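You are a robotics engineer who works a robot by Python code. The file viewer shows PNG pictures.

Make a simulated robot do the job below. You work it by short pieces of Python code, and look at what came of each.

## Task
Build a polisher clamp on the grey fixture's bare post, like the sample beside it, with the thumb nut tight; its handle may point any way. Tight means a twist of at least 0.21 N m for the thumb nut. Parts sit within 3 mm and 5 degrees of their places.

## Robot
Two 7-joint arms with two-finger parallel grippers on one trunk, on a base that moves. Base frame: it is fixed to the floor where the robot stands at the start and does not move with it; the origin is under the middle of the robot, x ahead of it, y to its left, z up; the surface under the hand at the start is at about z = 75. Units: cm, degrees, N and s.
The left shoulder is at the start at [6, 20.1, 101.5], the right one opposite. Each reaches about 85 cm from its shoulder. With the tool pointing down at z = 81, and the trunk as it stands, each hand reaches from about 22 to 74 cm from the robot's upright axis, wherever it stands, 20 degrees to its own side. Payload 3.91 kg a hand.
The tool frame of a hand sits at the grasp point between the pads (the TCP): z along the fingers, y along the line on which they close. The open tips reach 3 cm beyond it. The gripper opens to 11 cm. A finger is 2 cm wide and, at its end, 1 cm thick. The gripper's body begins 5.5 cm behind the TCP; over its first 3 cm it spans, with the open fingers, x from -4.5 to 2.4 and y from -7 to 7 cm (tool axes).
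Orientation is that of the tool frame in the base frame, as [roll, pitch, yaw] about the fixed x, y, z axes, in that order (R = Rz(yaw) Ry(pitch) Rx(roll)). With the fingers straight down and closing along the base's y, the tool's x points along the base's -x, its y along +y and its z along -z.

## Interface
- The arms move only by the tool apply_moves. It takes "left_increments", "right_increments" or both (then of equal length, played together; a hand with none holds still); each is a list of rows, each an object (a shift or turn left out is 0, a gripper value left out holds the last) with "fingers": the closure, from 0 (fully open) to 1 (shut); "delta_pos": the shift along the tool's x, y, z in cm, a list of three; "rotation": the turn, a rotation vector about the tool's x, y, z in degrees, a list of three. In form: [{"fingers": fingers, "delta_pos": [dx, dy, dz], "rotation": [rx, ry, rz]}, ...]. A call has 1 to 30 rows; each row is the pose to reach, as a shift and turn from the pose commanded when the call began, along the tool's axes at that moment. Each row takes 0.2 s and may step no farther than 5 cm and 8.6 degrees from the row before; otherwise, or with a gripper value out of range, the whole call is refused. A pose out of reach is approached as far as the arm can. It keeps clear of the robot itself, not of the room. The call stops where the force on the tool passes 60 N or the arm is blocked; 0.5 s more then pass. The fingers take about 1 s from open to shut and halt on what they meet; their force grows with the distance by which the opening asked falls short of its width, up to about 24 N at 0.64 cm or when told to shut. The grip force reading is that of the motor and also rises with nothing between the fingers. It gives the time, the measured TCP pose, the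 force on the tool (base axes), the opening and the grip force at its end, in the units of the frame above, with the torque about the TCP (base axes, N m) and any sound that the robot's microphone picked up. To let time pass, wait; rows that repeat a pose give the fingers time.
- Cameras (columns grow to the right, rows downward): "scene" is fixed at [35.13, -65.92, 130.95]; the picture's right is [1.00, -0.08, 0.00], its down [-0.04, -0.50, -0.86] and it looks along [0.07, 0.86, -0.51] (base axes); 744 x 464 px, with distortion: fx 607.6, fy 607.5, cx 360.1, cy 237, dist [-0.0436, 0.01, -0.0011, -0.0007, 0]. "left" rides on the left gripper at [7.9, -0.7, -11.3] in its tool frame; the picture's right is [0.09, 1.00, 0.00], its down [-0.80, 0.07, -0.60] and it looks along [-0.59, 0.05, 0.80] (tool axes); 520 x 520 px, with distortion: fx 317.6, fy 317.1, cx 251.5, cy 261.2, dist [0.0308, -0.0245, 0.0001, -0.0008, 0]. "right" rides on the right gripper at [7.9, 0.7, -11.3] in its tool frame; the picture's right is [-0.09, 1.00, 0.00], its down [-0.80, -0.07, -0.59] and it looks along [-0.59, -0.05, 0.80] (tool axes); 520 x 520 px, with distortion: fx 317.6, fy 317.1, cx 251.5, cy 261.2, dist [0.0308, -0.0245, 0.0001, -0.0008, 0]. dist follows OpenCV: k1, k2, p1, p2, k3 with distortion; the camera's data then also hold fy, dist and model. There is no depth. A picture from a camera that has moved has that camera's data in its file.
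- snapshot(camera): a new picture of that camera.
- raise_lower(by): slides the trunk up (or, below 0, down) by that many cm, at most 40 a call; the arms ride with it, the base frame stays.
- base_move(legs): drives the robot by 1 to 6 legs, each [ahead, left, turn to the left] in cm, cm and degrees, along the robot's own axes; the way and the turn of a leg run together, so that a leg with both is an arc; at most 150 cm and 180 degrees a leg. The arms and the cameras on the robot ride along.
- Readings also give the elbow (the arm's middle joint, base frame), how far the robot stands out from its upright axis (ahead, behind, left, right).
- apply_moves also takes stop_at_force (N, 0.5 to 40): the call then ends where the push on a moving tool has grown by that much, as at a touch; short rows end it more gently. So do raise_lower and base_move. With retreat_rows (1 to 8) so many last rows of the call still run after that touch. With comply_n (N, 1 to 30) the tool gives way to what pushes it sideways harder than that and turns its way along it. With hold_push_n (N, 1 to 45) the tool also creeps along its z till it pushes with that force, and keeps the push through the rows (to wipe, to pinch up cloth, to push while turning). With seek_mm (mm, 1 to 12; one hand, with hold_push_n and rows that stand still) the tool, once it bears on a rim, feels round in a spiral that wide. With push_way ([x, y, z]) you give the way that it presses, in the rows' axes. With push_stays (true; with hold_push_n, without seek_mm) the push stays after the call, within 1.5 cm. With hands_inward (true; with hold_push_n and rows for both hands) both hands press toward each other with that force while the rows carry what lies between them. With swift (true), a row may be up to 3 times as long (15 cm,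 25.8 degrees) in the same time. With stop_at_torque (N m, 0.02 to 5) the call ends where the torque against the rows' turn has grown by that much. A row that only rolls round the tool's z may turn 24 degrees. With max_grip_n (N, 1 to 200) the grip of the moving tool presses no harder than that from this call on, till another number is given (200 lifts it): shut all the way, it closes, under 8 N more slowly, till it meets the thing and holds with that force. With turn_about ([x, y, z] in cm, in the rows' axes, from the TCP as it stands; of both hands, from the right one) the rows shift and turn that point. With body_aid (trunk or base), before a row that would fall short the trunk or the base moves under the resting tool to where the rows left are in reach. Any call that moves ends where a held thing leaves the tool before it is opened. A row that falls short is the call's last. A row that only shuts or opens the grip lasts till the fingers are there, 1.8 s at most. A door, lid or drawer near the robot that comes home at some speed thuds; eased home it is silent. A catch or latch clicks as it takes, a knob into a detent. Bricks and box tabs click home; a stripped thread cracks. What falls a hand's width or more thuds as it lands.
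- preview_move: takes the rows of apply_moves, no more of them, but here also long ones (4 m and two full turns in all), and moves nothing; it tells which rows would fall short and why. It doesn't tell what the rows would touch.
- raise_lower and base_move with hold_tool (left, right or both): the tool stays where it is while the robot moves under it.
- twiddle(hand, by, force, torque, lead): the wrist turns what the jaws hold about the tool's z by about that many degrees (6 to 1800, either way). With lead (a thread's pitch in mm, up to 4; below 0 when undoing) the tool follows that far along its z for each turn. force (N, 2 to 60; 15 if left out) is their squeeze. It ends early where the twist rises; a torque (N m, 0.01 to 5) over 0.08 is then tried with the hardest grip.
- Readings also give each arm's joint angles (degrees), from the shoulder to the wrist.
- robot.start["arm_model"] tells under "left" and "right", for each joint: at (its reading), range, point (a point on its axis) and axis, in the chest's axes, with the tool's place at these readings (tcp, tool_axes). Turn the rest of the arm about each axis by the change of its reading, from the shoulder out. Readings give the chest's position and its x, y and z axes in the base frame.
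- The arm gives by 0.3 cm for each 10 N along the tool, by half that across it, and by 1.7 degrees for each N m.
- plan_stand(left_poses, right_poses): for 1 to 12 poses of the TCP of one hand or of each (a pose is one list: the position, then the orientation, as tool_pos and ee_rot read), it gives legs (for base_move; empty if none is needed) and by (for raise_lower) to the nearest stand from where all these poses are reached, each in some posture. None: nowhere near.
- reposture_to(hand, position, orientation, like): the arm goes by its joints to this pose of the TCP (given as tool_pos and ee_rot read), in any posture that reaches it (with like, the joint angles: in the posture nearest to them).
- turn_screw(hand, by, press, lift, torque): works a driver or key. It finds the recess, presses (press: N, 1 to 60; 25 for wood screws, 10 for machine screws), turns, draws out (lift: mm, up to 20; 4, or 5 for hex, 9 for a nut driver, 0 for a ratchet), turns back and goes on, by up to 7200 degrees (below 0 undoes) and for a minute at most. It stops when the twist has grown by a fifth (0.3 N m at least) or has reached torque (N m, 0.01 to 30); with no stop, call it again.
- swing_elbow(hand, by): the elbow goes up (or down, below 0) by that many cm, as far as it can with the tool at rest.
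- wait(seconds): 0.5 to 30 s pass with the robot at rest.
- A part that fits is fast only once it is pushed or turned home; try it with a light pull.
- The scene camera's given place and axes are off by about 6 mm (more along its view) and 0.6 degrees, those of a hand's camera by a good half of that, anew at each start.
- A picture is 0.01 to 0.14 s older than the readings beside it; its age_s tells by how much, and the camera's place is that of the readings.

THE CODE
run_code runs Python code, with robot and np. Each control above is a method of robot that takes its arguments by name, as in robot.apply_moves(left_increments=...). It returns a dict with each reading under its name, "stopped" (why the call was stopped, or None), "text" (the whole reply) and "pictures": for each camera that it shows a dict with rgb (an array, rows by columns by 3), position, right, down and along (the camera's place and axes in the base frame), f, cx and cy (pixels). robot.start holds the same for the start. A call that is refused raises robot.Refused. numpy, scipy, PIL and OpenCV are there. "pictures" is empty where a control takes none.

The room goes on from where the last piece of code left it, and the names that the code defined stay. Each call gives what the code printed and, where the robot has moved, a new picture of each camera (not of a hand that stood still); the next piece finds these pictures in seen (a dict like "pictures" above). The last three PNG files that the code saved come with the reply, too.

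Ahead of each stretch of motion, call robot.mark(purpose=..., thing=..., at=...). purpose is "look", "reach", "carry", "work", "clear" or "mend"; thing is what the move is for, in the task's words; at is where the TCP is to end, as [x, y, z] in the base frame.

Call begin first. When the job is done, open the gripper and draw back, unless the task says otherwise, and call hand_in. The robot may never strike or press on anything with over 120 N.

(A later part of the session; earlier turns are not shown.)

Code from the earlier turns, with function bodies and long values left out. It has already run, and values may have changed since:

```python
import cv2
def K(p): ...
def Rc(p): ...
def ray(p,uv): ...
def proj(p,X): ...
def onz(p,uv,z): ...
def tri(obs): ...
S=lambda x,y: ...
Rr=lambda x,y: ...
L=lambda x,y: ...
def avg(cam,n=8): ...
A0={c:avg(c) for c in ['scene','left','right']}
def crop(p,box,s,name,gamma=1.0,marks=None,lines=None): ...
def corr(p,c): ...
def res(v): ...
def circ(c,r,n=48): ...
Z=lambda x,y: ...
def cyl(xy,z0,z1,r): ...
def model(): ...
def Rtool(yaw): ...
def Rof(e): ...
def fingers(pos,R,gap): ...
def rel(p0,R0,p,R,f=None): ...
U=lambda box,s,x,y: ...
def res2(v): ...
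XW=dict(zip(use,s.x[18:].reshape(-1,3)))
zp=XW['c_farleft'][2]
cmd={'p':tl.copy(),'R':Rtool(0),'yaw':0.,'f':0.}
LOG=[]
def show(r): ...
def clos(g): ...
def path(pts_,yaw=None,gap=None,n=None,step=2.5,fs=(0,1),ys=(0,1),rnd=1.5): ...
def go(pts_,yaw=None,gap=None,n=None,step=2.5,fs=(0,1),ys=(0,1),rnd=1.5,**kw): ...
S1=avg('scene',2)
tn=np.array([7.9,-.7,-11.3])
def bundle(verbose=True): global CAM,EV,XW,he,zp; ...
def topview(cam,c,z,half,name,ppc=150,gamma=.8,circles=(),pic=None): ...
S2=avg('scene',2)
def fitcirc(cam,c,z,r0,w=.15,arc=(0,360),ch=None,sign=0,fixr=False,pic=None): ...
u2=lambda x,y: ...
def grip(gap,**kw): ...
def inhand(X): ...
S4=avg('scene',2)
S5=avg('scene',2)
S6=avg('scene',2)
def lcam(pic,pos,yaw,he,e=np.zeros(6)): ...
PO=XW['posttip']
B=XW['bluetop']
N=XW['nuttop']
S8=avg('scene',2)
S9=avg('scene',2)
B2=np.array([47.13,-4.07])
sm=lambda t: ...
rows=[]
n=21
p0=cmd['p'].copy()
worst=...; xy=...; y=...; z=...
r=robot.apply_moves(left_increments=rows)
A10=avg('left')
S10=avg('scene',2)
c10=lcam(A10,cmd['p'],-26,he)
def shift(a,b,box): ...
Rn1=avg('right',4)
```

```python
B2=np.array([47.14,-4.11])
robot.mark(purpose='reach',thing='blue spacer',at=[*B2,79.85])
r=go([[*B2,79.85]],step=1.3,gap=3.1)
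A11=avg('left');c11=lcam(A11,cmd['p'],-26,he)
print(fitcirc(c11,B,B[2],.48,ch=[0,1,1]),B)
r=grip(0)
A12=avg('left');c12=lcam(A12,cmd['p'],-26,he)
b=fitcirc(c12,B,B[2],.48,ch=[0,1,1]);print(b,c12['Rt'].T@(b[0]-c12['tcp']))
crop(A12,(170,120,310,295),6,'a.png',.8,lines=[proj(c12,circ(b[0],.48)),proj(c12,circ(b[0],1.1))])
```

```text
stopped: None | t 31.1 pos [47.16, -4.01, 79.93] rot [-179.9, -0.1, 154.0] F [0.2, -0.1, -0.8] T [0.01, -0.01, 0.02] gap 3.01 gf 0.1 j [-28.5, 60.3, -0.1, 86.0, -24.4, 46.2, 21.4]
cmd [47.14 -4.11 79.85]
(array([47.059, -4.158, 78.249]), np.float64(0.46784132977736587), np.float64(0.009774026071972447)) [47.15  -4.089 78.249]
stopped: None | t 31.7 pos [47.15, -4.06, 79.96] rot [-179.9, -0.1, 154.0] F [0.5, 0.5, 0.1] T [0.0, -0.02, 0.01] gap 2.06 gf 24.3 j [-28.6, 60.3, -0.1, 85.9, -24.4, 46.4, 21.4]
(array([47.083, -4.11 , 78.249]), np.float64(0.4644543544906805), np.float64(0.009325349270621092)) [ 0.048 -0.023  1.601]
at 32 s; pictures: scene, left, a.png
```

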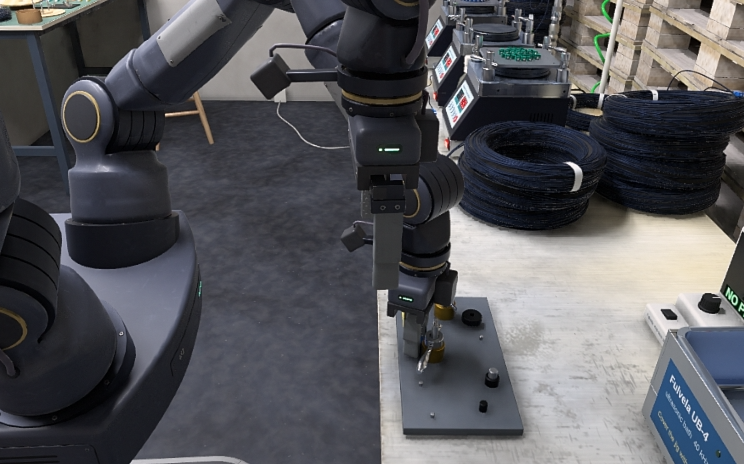

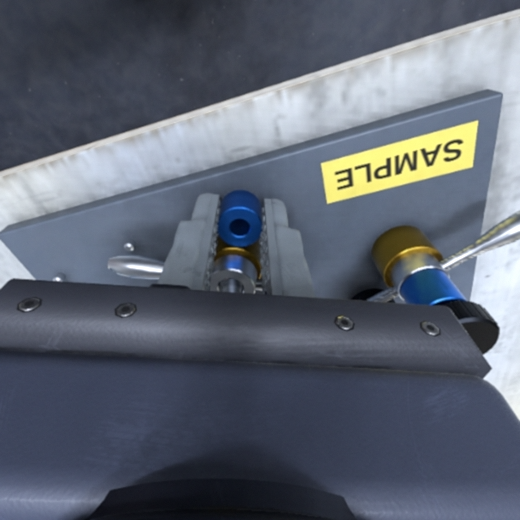

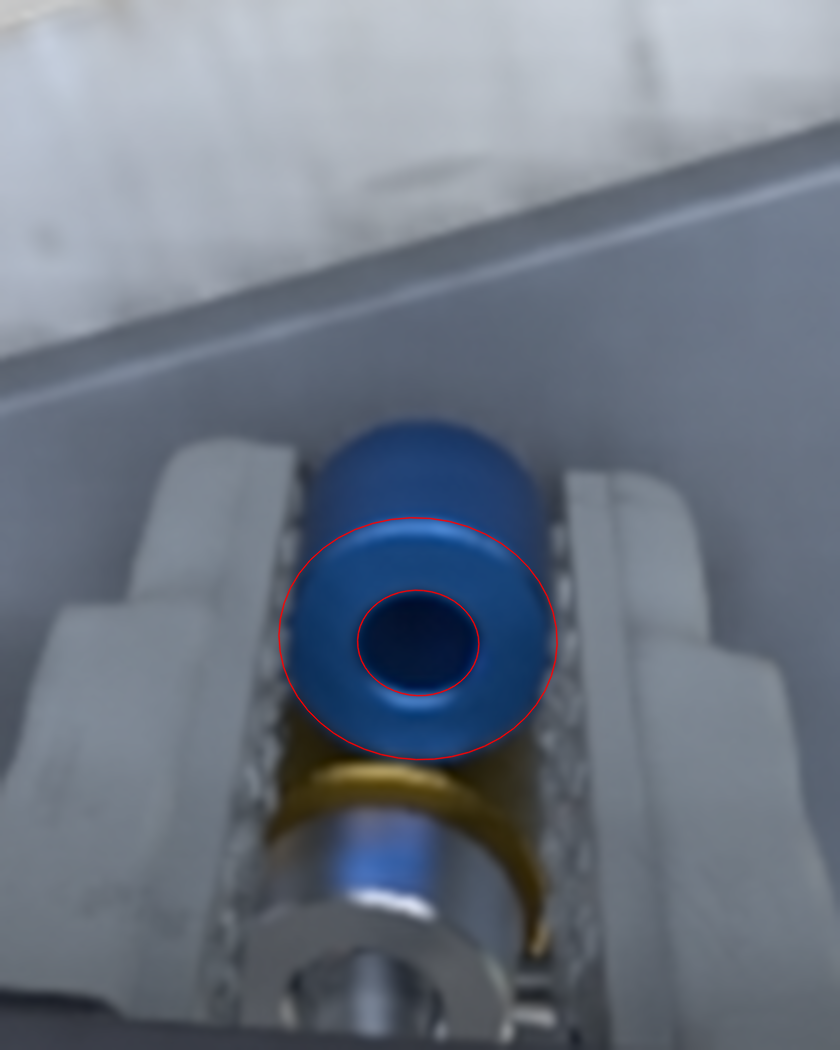

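```python
T=np.array([49.40,-5.37])
robot.mark(purpose='carry',thing='blue spacer',at=[*T,83.2])
r=go([[46.85,-3.97,87.8],[*T,87.8],[*T,85.9]],step=1.6,rnd=1.0)
A13=avg('left');S13=avg('scene',2);c13=lcam(A13,cmd['p'],-26,he)
print(fitcirc(c13,PO,zp+.05,1.5,w=.2,arc=(80,230),ch=[1,0,-1],sign=-1,fixr=True))
crop(A13,(170,120,310,295),6,'a.png',.8,lines=[proj(c13,circ([*PO[:2],79.6],1.2)),proj(c13,circ([*PO[:2],78.4],1.5))])
crop(S13,(395,280,475,380),11,'b.png',.7)
```

```text
stopped: None | t 34.4 pos [49.52, -5.25, 86.02] rot [-179.9, -0.1, 154.0] F [0.0, 0.1, 0.2] T [0.02, 0.01, -0.02] gap 2.06 gf 24.0 j [-29.6, 57.4, 1.5, 78.0, -22.1, 57.2, 18.7]
cmd [49.4  -5.37 85.9 ]
(array([49.307, -5.427, 76.294]), 1.5, np.float64(0.005052945851572788))
at 34 s; pictures: scene, left, a.png, b.png
```

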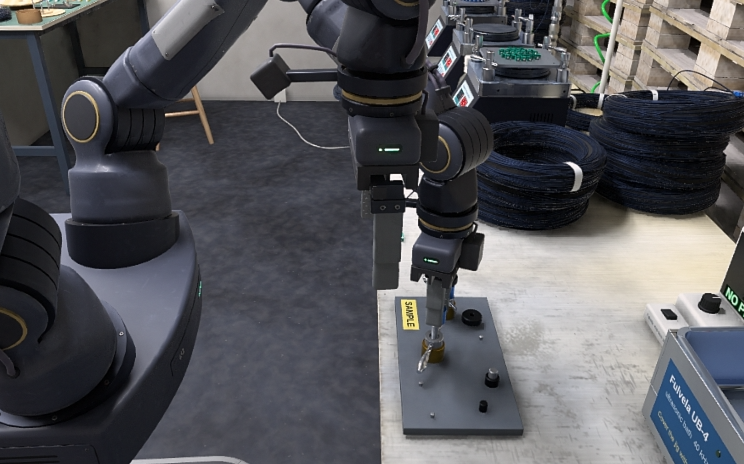

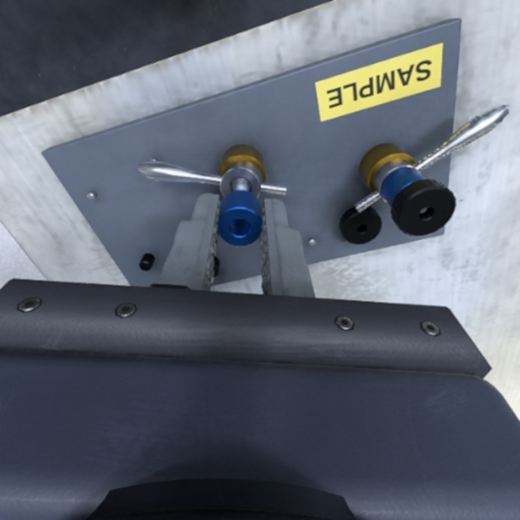

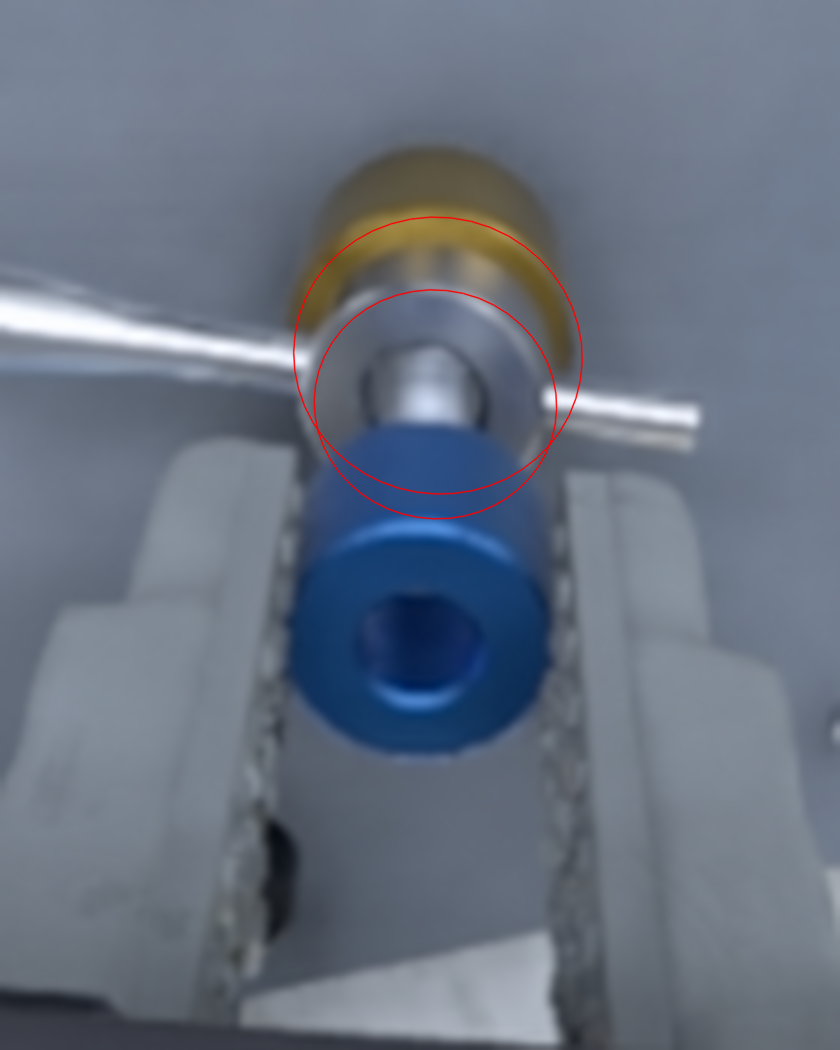

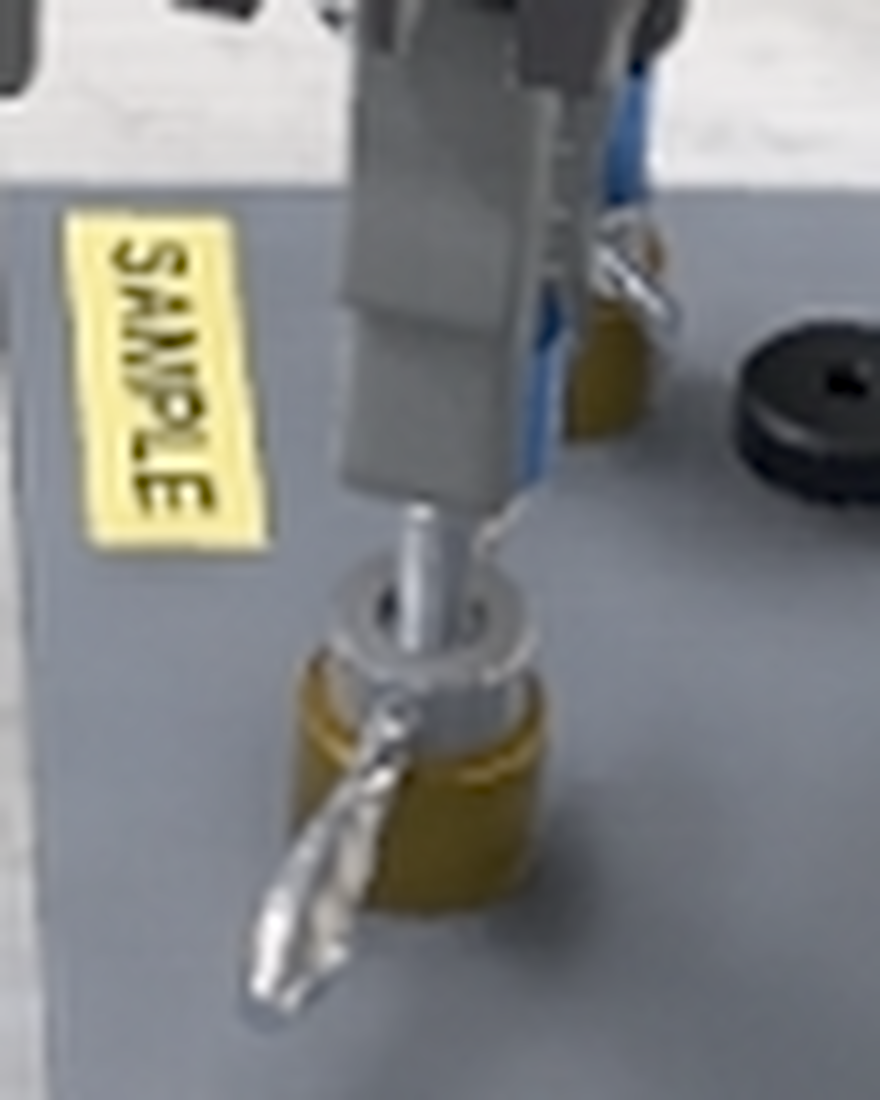

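```python
T=np.array([49.36,-5.41])
r=go([[*T,85.6],[*T,83.15]],n=9,stop_at_force=8)
A14=avg('left');S14=avg('scene',2);c14=lcam(A14,cmd['p'],-26,he)
print(fitcirc(c14,PO,zp+.05,1.5,w=.2,arc=(80,230),ch=[1,0,-1],sign=-1,fixr=True))
crop(A14,(170,120,310,295),6,'a.png',.8,lines=[proj(c14,circ(PO,.2)),proj(c14,circ([*PO[:2],78.4],1.5))])
crop(S14,(395,280,475,380),11,'b.png',.7)
crop(A13,(320,130,470,260),7,'c.png',.5,lines=[proj(c13,circ(N,1.4)),proj(c13,circ(N,.3))])
```

```text
stopped: None | t 36.4 pos [49.43, -5.25, 83.32] rot [180.0, 0.0, 154.1] F [3.3, 1.6, 1.6] T [0.01, -0.1, 0.03] gap 2.06 gf 23.8 j [-28.6, 59.8, 1.9, 79.1, -23.9, 53.8, 20.1]
cmd [49.36 -5.41 83.15]
(array([49.386, -5.438, 76.294]), 1.5, np.float64(0.007577173740779042))
at 36 s; pictures: scene, left, a.png, b.png, c.png
```

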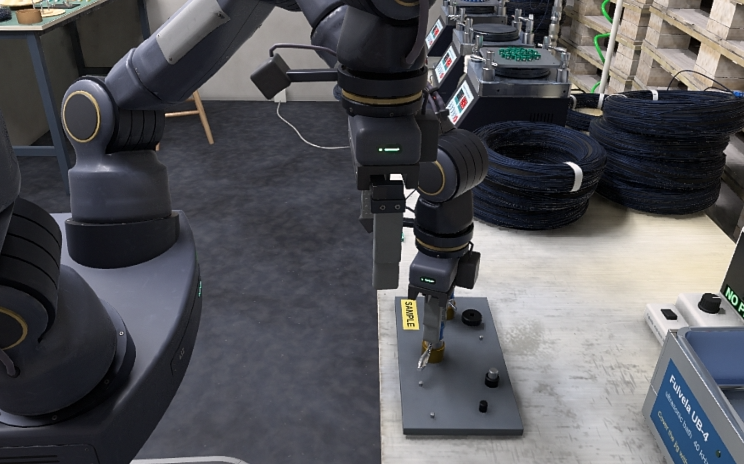

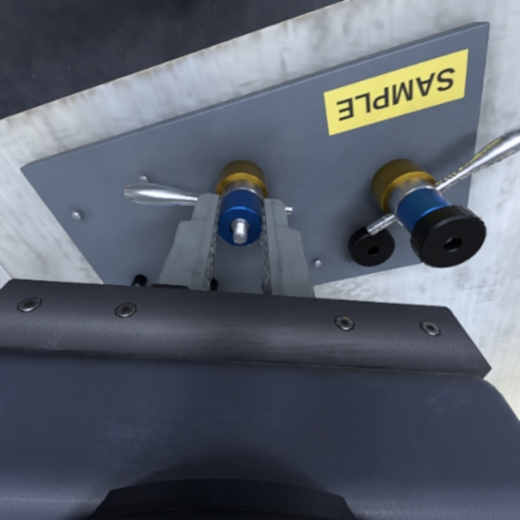

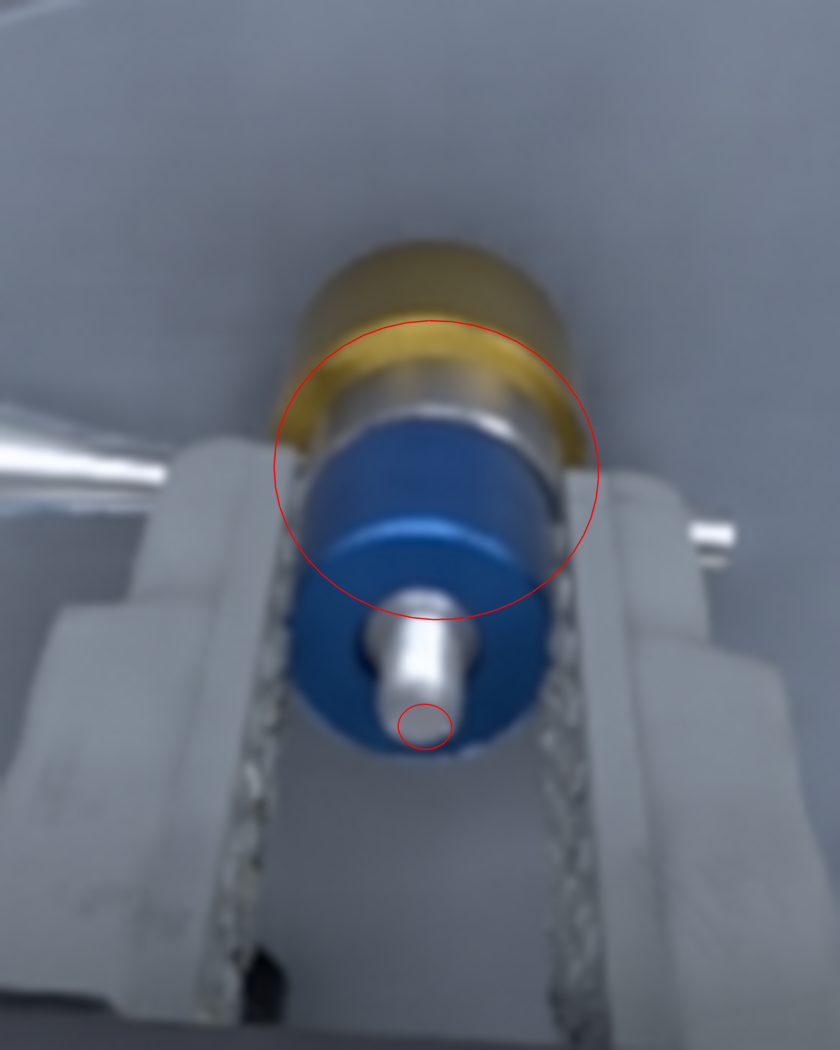

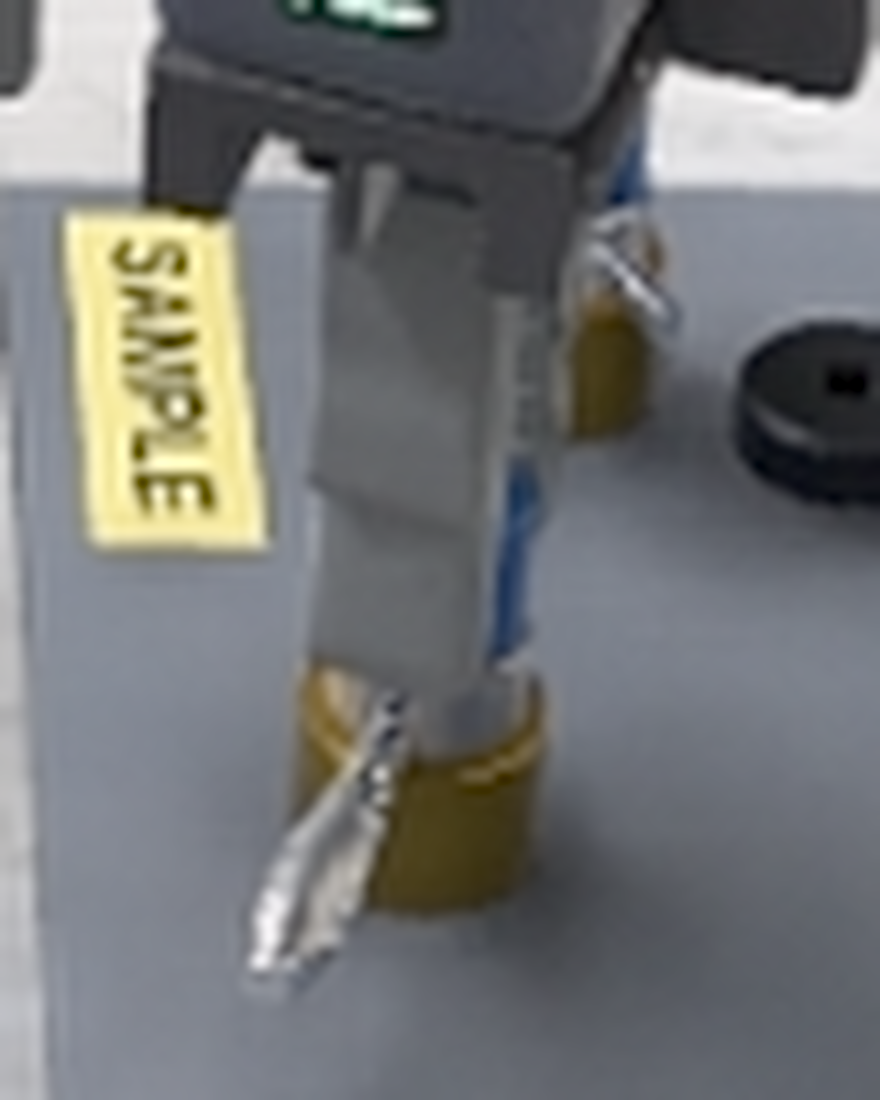

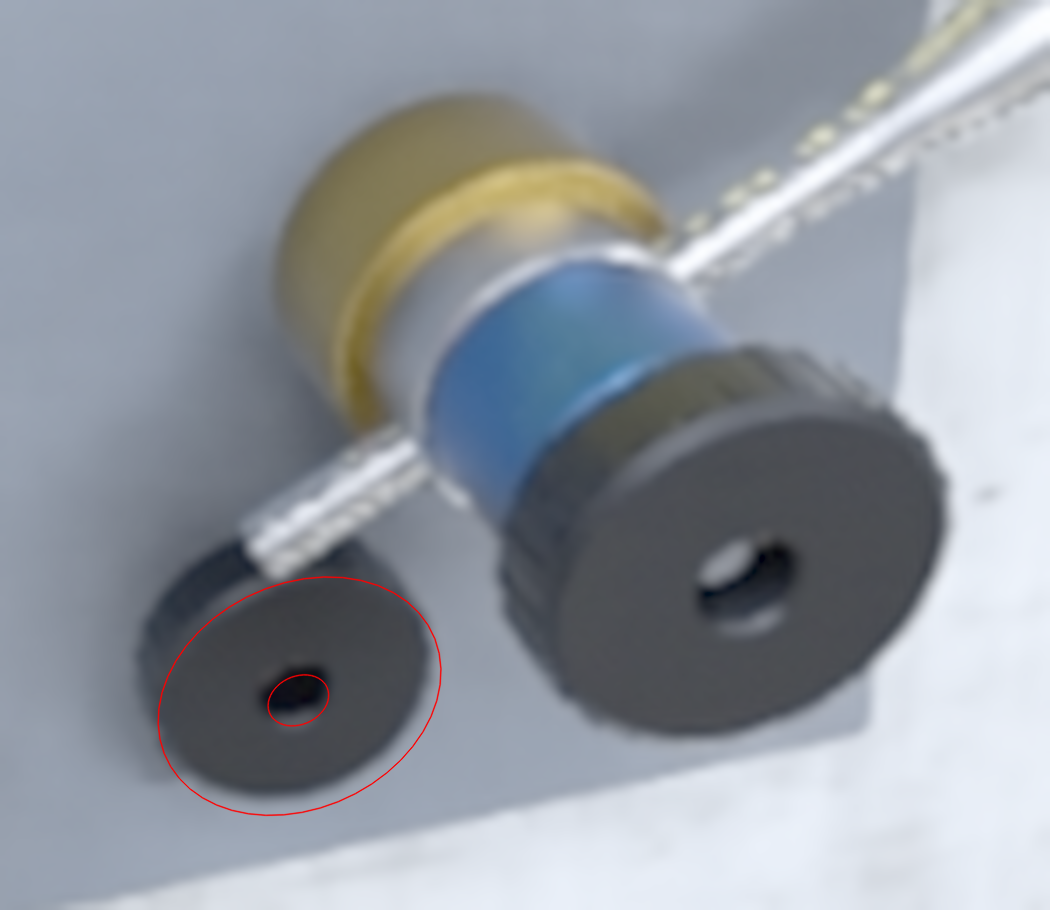

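```python
robot.mark(purpose='clear',thing='blue spacer',at=[*T,83.15])
r=grip(3.0)
N2=np.array([56.08,1.10])
robot.mark(purpose='reach',thing='thumb nut',at=[*N2,79.7])
r=go([[*T,87.8],[*N2,87.8],[*N2,79.7]],gap=4.0,fs=(.1,.4),step=2.0,rnd=1.6)
A15=avg('left');S15=avg('scene',2);c15=lcam(A15,cmd['p'],-26,he)
crop(A15,(130,80,350,300),5,'a.png',.6,lines=[proj(c15,circ(N,1.4)),proj(c15,circ(N,.3)),proj(c15,circ(XW['samplenut'],.3))])
crop(S15,(405,260,505,380),9,'b.png',.7)
```

```text
stopped: None | t 37.1 pos [49.29, -5.44, 83.39] rot [180.0, 0.0, 154.1] F [-0.7, -0.4, 0.2] T [0.0, -0.01, 0.03] gap 2.98 gf 0.0 j [-28.7, 59.8, 1.9, 79.3, -23.9, 53.7, 20.3]
stopped: None | t 40.6 pos [56.04, 1.23, 79.71] rot [179.8, -0.2, 154.1] F [-0.6, -0.9, -0.3] T [0.0, 0.01, -0.02] gap 3.95 gf 0.1 j [-18.9, 65.2, 0.6, 69.5, -24.3, 54.8, 9.0]
cmd [56.08  1.1  79.7 ]
at 41 s; pictures: scene, left, a.png, b.png
```

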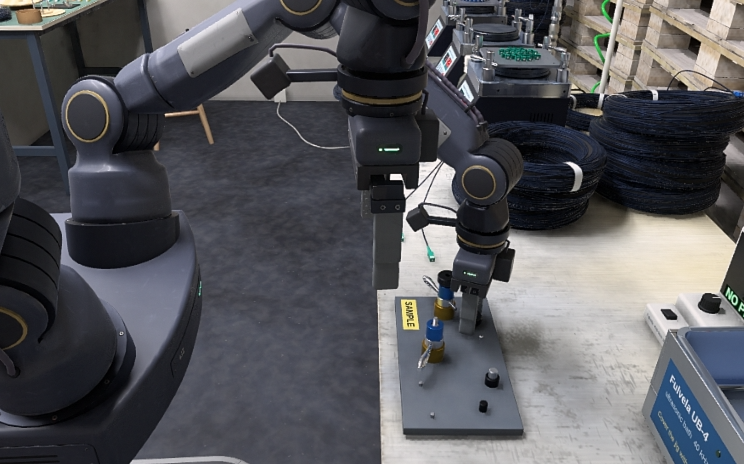

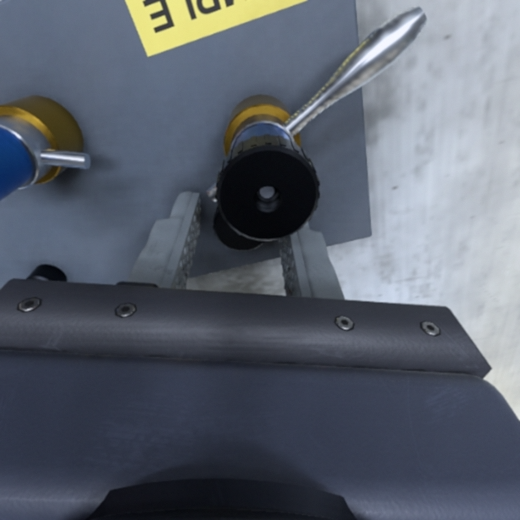

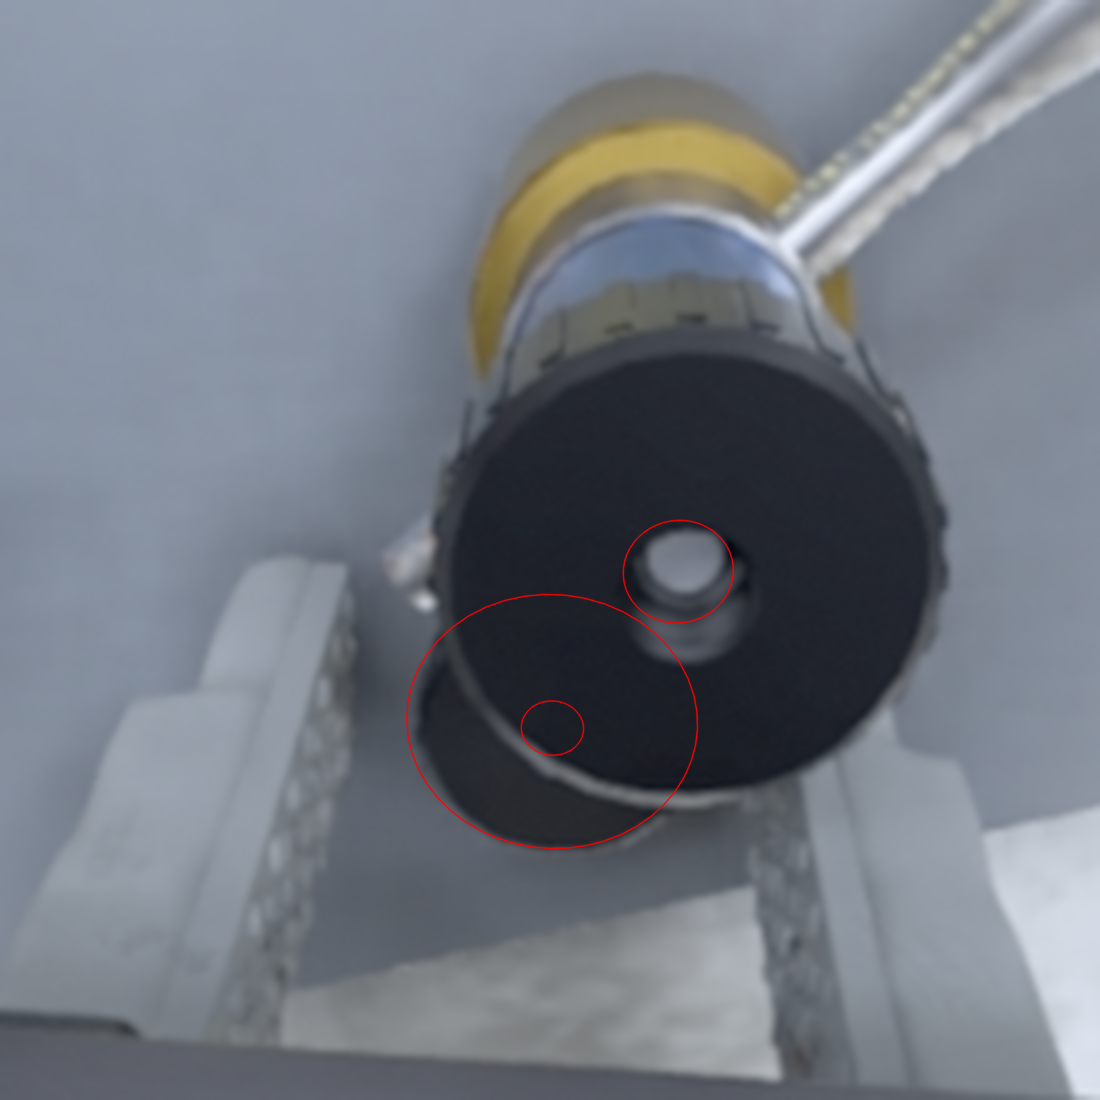

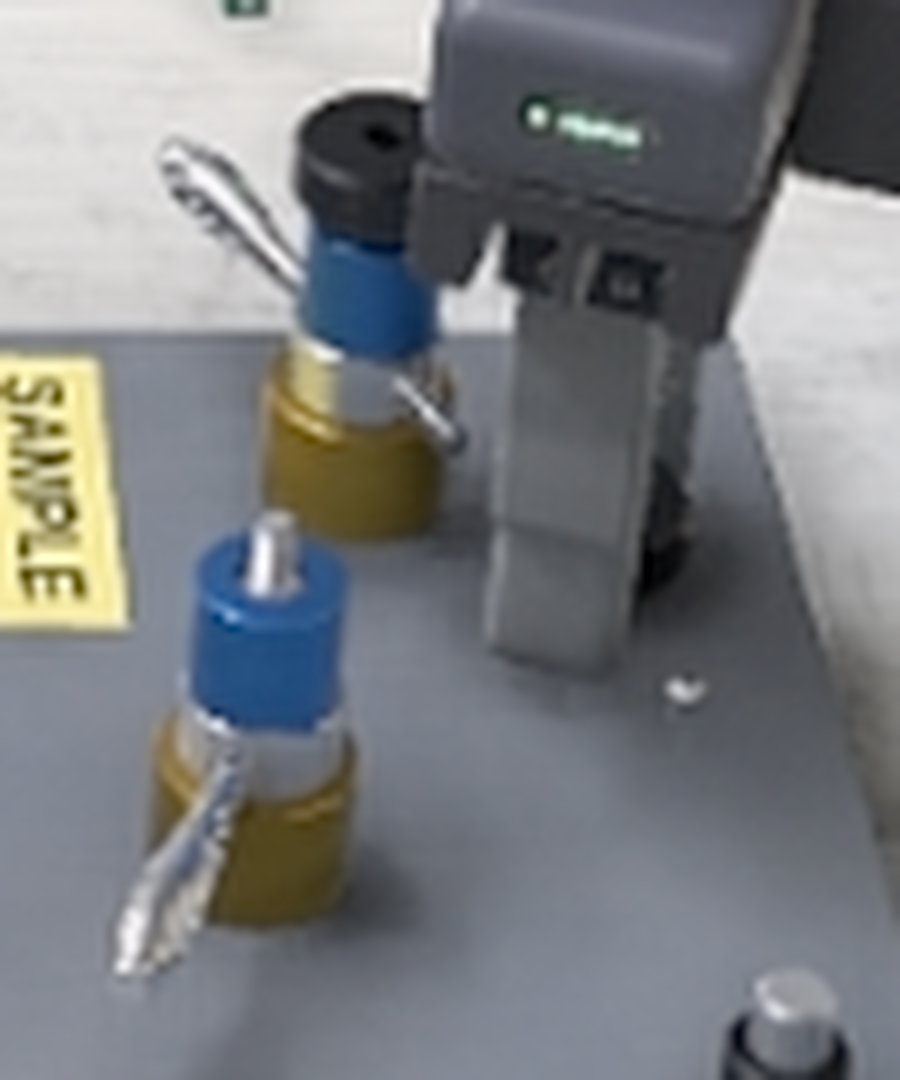

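```python
r=grip(0)
assert 2.4<r['left_finger_gap']<3.0
T=np.array([49.41,-5.37])
robot.mark(purpose='carry',thing='thumb nut',at=[*T,85.9])
r=go([[*N2,88.3],[*T,88.3],[*T,86.5]],step=1.8,rnd=1.2)
A16=avg('left');S16=avg('scene',2);c16=lcam(A16,cmd['p'],-26,he)
zt=86.5-(79.7-77.85)
print(fitcirc(c16,PO,zp+.05,1.5,w=.2,arc=(80,230),ch=[1,0,-1],sign=-1,fixr=True))
crop(A16,(190,130,290,270),8,'a.png',.5,lines=[proj(c16,circ([*T,zt],1.3)),proj(c16,circ([*T,zt],.35)),proj(c16,circ([*PO[:2],78.4],1.5))])
crop(A16,(190,130,290,270),8,'c.png',.5)
crop(S16,(405,280,475,380),11,'b.png',.7)
```

```text
stopped: None | t 41.4 pos [56.03, 1.18, 79.74] rot [179.8, -0.3, 154.1] F [0.3, -0.4, 0.4] T [0.02, -0.02, 0.0] gap 2.64 gf 23.8 j [-19.0, 65.3, 0.6, 69.4, -24.2, 54.9, 9.1]
stopped: None | t 45.0 pos [49.31, -5.42, 86.43] rot [179.8, -0.3, 154.1] F [0.0, -0.6, -0.1] T [-0.03, 0.0, 0.01] gap 2.64 gf 24.1 j [-29.9, 56.9, 1.8, 78.1, -22.2, 57.9, 19.1]
cmd [49.41 -5.37 86.5 ]
(array([49.56 , -5.34 , 76.294]), 1.5, np.float64(0.0068504629240283554))
at 45 s; pictures: scene, left, a.png, c.png, b.png
```

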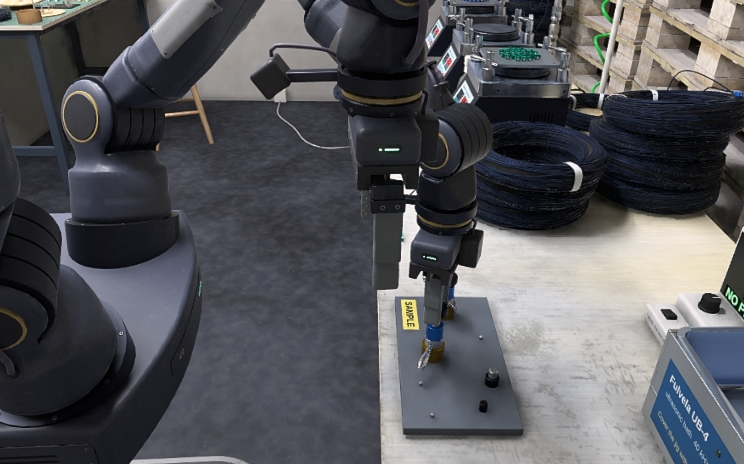

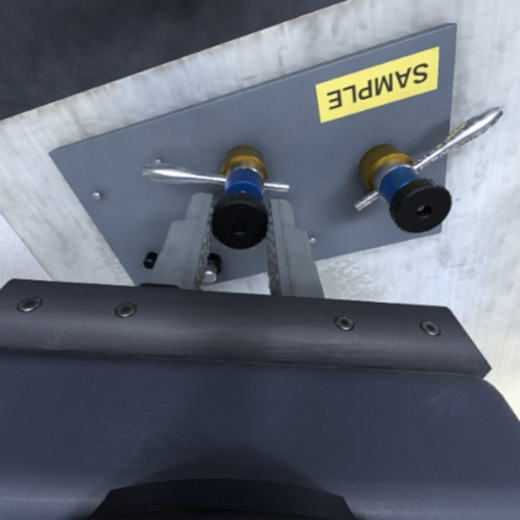

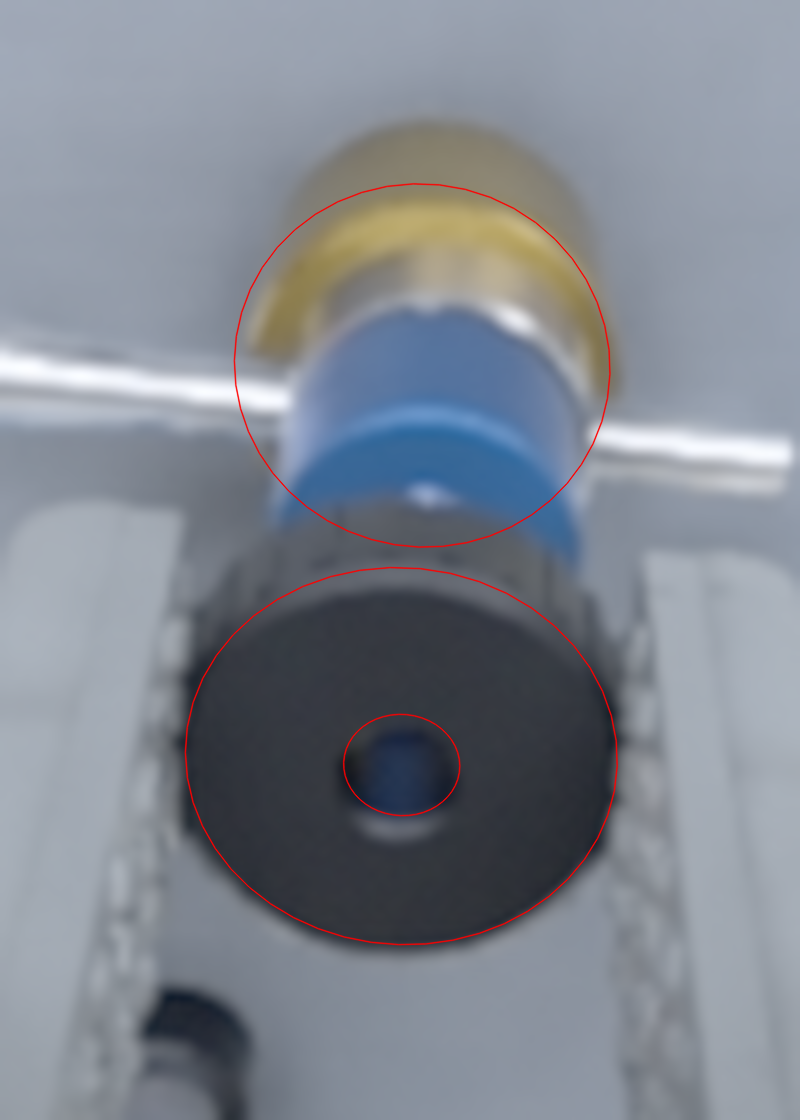

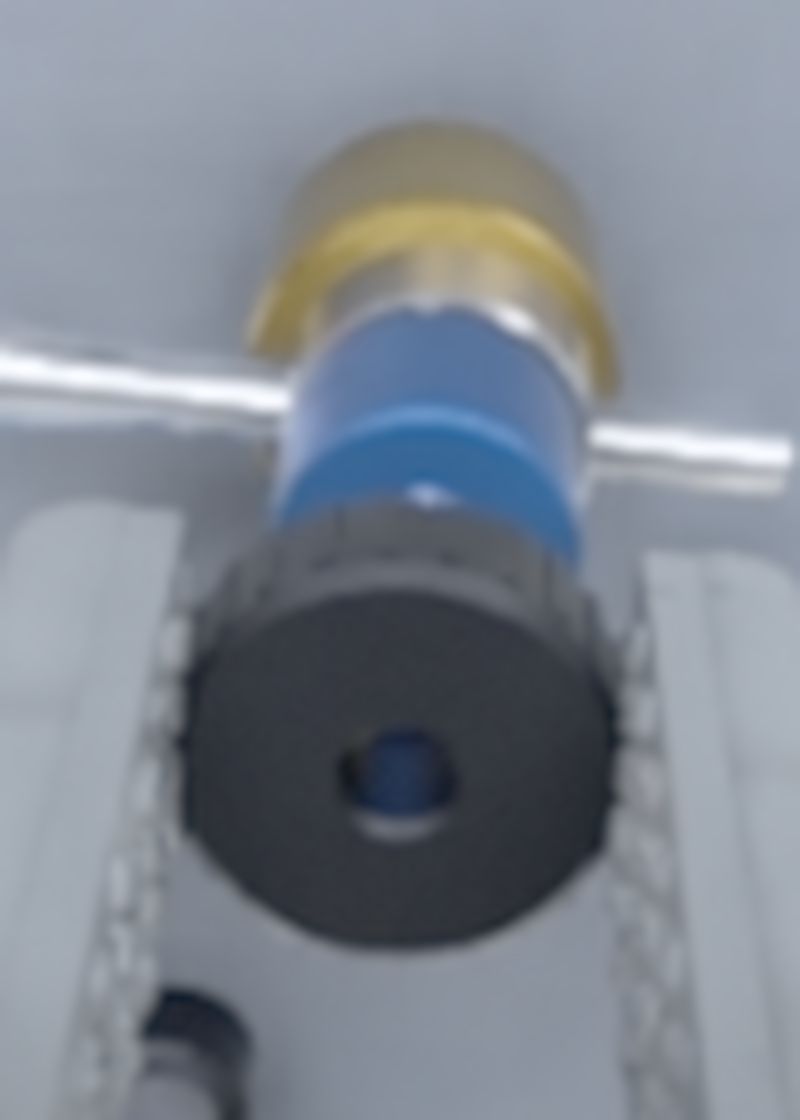

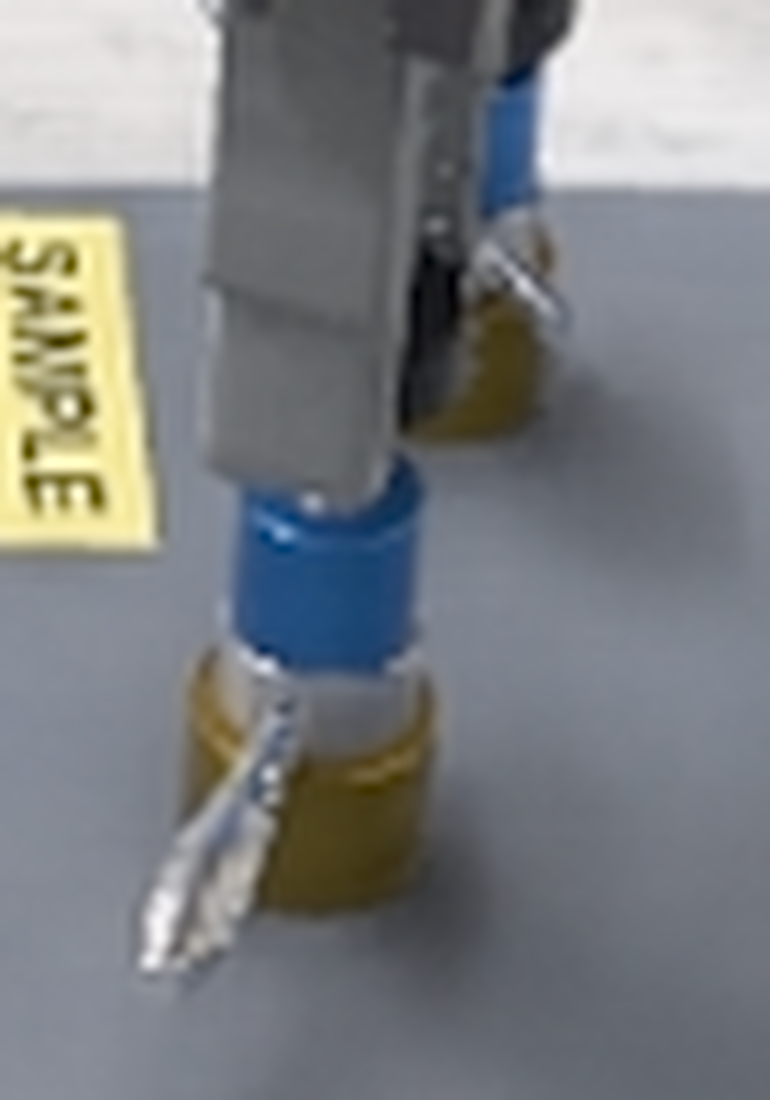

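```python
T=np.array([49.39,-5.32])
r=go([[*T,86.35],[*T,85.6]],n=9,stop_at_force=4)
print(r['text'])
A17=avg('left');S17=avg('scene',2);c17=lcam(A17,cmd['p'],-26,he)
crop(A17,(190,130,290,270),8,'a.png',.5)
def locate(pic,guess,yaw):
    # hand position from the label's corners, by aligning a top view of the label with that of view L4
    c=lcam(pic,guess,yaw,he);return c
print(fitcirc(c17,PO,zp+.05,1.5,w=.2,arc=(80,230),ch=[1,0,-1],sign=-1,fixr=True),A17['position']-c17['Rt']@tn)
print(shift(S16,S17,(412,245,450,275)))
```

```text
stopped: None | t 47.0 pos [49.39, -5.34, 85.64] rot [179.9, -0.2, 153.9] F [-0.8, 0.2, -1.6] T [-0.01, 0.01, 0.04] gap 2.64 gf 24.1 j [-29.6, 57.6, 1.6, 78.5, -22.4, 56.9, 19.1]
cmd [49.39 -5.32 85.6 ]
t: 47.0
left_tool_pos: [49.39, -5.34, 85.64]
left_ee_rot: [179.9, -0.2, 153.9]
left_force: [-0.8, 0.2, -1.6]
left_torque: [-0.01, 0.01, 0.04]
left_finger_gap: 2.64
left_gripper_force: 24.1
left_joint angles: [-29.6, 57.6, 1.6, 78.5, -22.4, 56.9, 19.1]
left_elbow: [30.78, 12.99, 123.45]
right_tool_pos: [40.14, -19.38, 105.13]
right_ee_rot: [179.9, -0.1, -180.0]
right_force: [0.1, 0.2, 0.1]
right_torque: [0.0, -0.03, 0.0]
right_finger_gap: 11.0
right_gripper_force: 0.1
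right_joint angles: [-9.9, 10.1, 5.9, 100.3, -20.9, 76.3, 21.9]
right_elbow: [11.71, -30.92, 133.33]
left joints allow a turn about the tool's z of: [210.0, -200.0]
trunk travel left (down, up): [-46.0, 13.0]
robot x, y, heading: [-0.06, -0.34, -0.0]
stands out: [54.9, 28.7, 29.5, 37.7]
chest position: [0.16, 0.01, 101.6]
chest axes: [[1.0, 0.0, -0.002], [0.0, 1.0, 0.0007], [0.002, -0.0007, 1.0]]
(array([49.548, -5.394, 76.294]), 1.5, np.float64(0.006913364915787645)) [49.265 -5.398 85.555]
[-0.76  1.64]
at 47 s; pictures: scene, left, a.png
```

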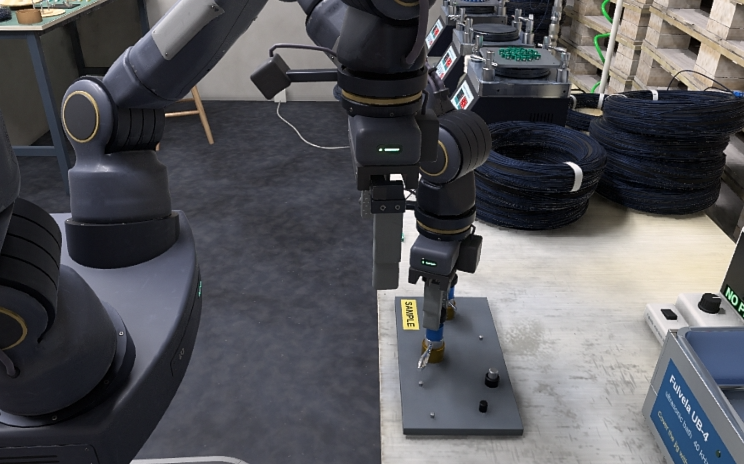

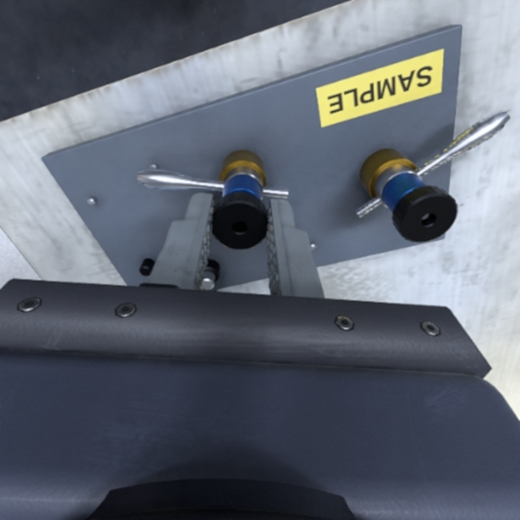

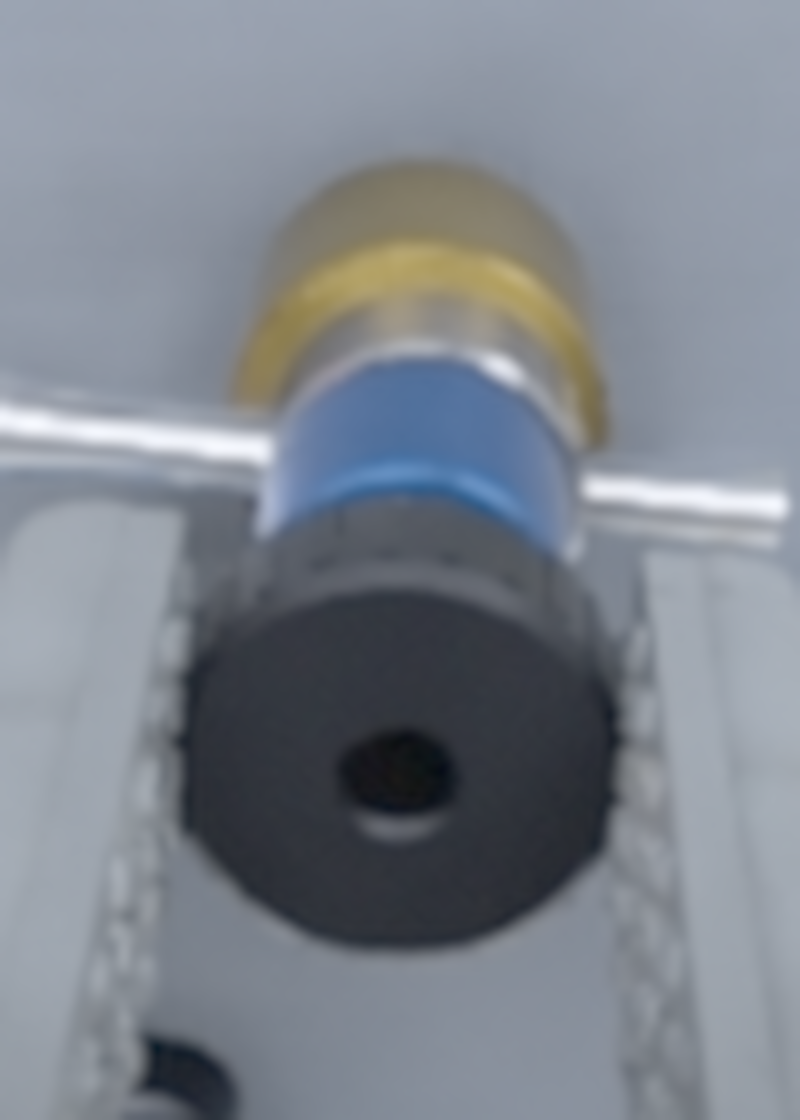

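```python
T=np.array([49.41,-5.34])
r=go([[*T,85.1]],n=7,stop_at_force=4)
print(r['text'])
A18=avg('left');c18=lcam(A18,cmd['p'],-26,he)
crop(A18,(190,130,290,270),8,'a.png',.5)
print(fitcirc(c18,PO,zp+.05,1.5,w=.2,arc=(80,230),ch=[1,0,-1],sign=-1,fixr=True),A18['position']-c18['Rt']@tn)
```

```text
stopped: stopped in row 5 (left hand): the force on the tool changed by as much as was asked; the commanded pose now lies on the row's line, as far along as the tool got | t 48.6 pos [49.43, -5.23, 85.42] rot [180.0, -0.4, 154.1] F [-2.8, 0.0, 0.1] T [0.01, 0.06, 0.03] gap 2.64 gf 23.7 j [-29.4, 57.9, 1.6, 78.3, -22.4, 56.7, 19.0]
cmd [49.43 -5.23 85.42]
t: 48.6
left_tool_pos: [49.43, -5.23, 85.42]
left_ee_rot: [180.0, -0.4, 154.1]
left_force: [-2.8, 0.0, 0.1]
left_torque: [0.01, 0.06, 0.03]
left_finger_gap: 2.64
left_gripper_force: 23.7
left_joint angles: [-29.4, 57.9, 1.6, 78.3, -22.4, 56.7, 19.0]
left_elbow: [31.02, 13.09, 123.28]
right_tool_pos: [40.12, -19.38, 105.14]
right_ee_rot: [179.9, -0.1, -180.0]
right_force: [-0.7, 0.0, -0.7]
right_torque: [-0.01, -0.01, 0.03]
right_finger_gap: 11.0
right_gripper_force: 0.0
right_joint angles: [-9.9, 10.1, 5.8, 100.2, -20.9, 76.3, 21.9]
right_elbow: [11.81, -30.65, 133.05]
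left joints allow a turn about the tool's z of: [210.0, -200.0]
trunk travel left (down, up): [-46.0, 13.0]
robot x, y, heading: [-0.06, -0.34, -0.0]
stands out: [55.0, 28.7, 29.5, 37.7]
chest position: [0.26, -0.05, 101.51]
chest axes: [[1.0, 0.0, -0.0017], [0.0, 1.0, 0.0008], [0.0017, -0.0008, 1.0]]
stopped in row 5 (left hand): the force on the tool changed by as much as was asked; the commanded pose now lies on the row's line, as far along as the tool got
(array([49.523, -5.344, 76.294]), 1.5, np.float64(0.006866152237237078)) [49.448 -5.213 85.356]
at 49 s; pictures: scene, a.png
```

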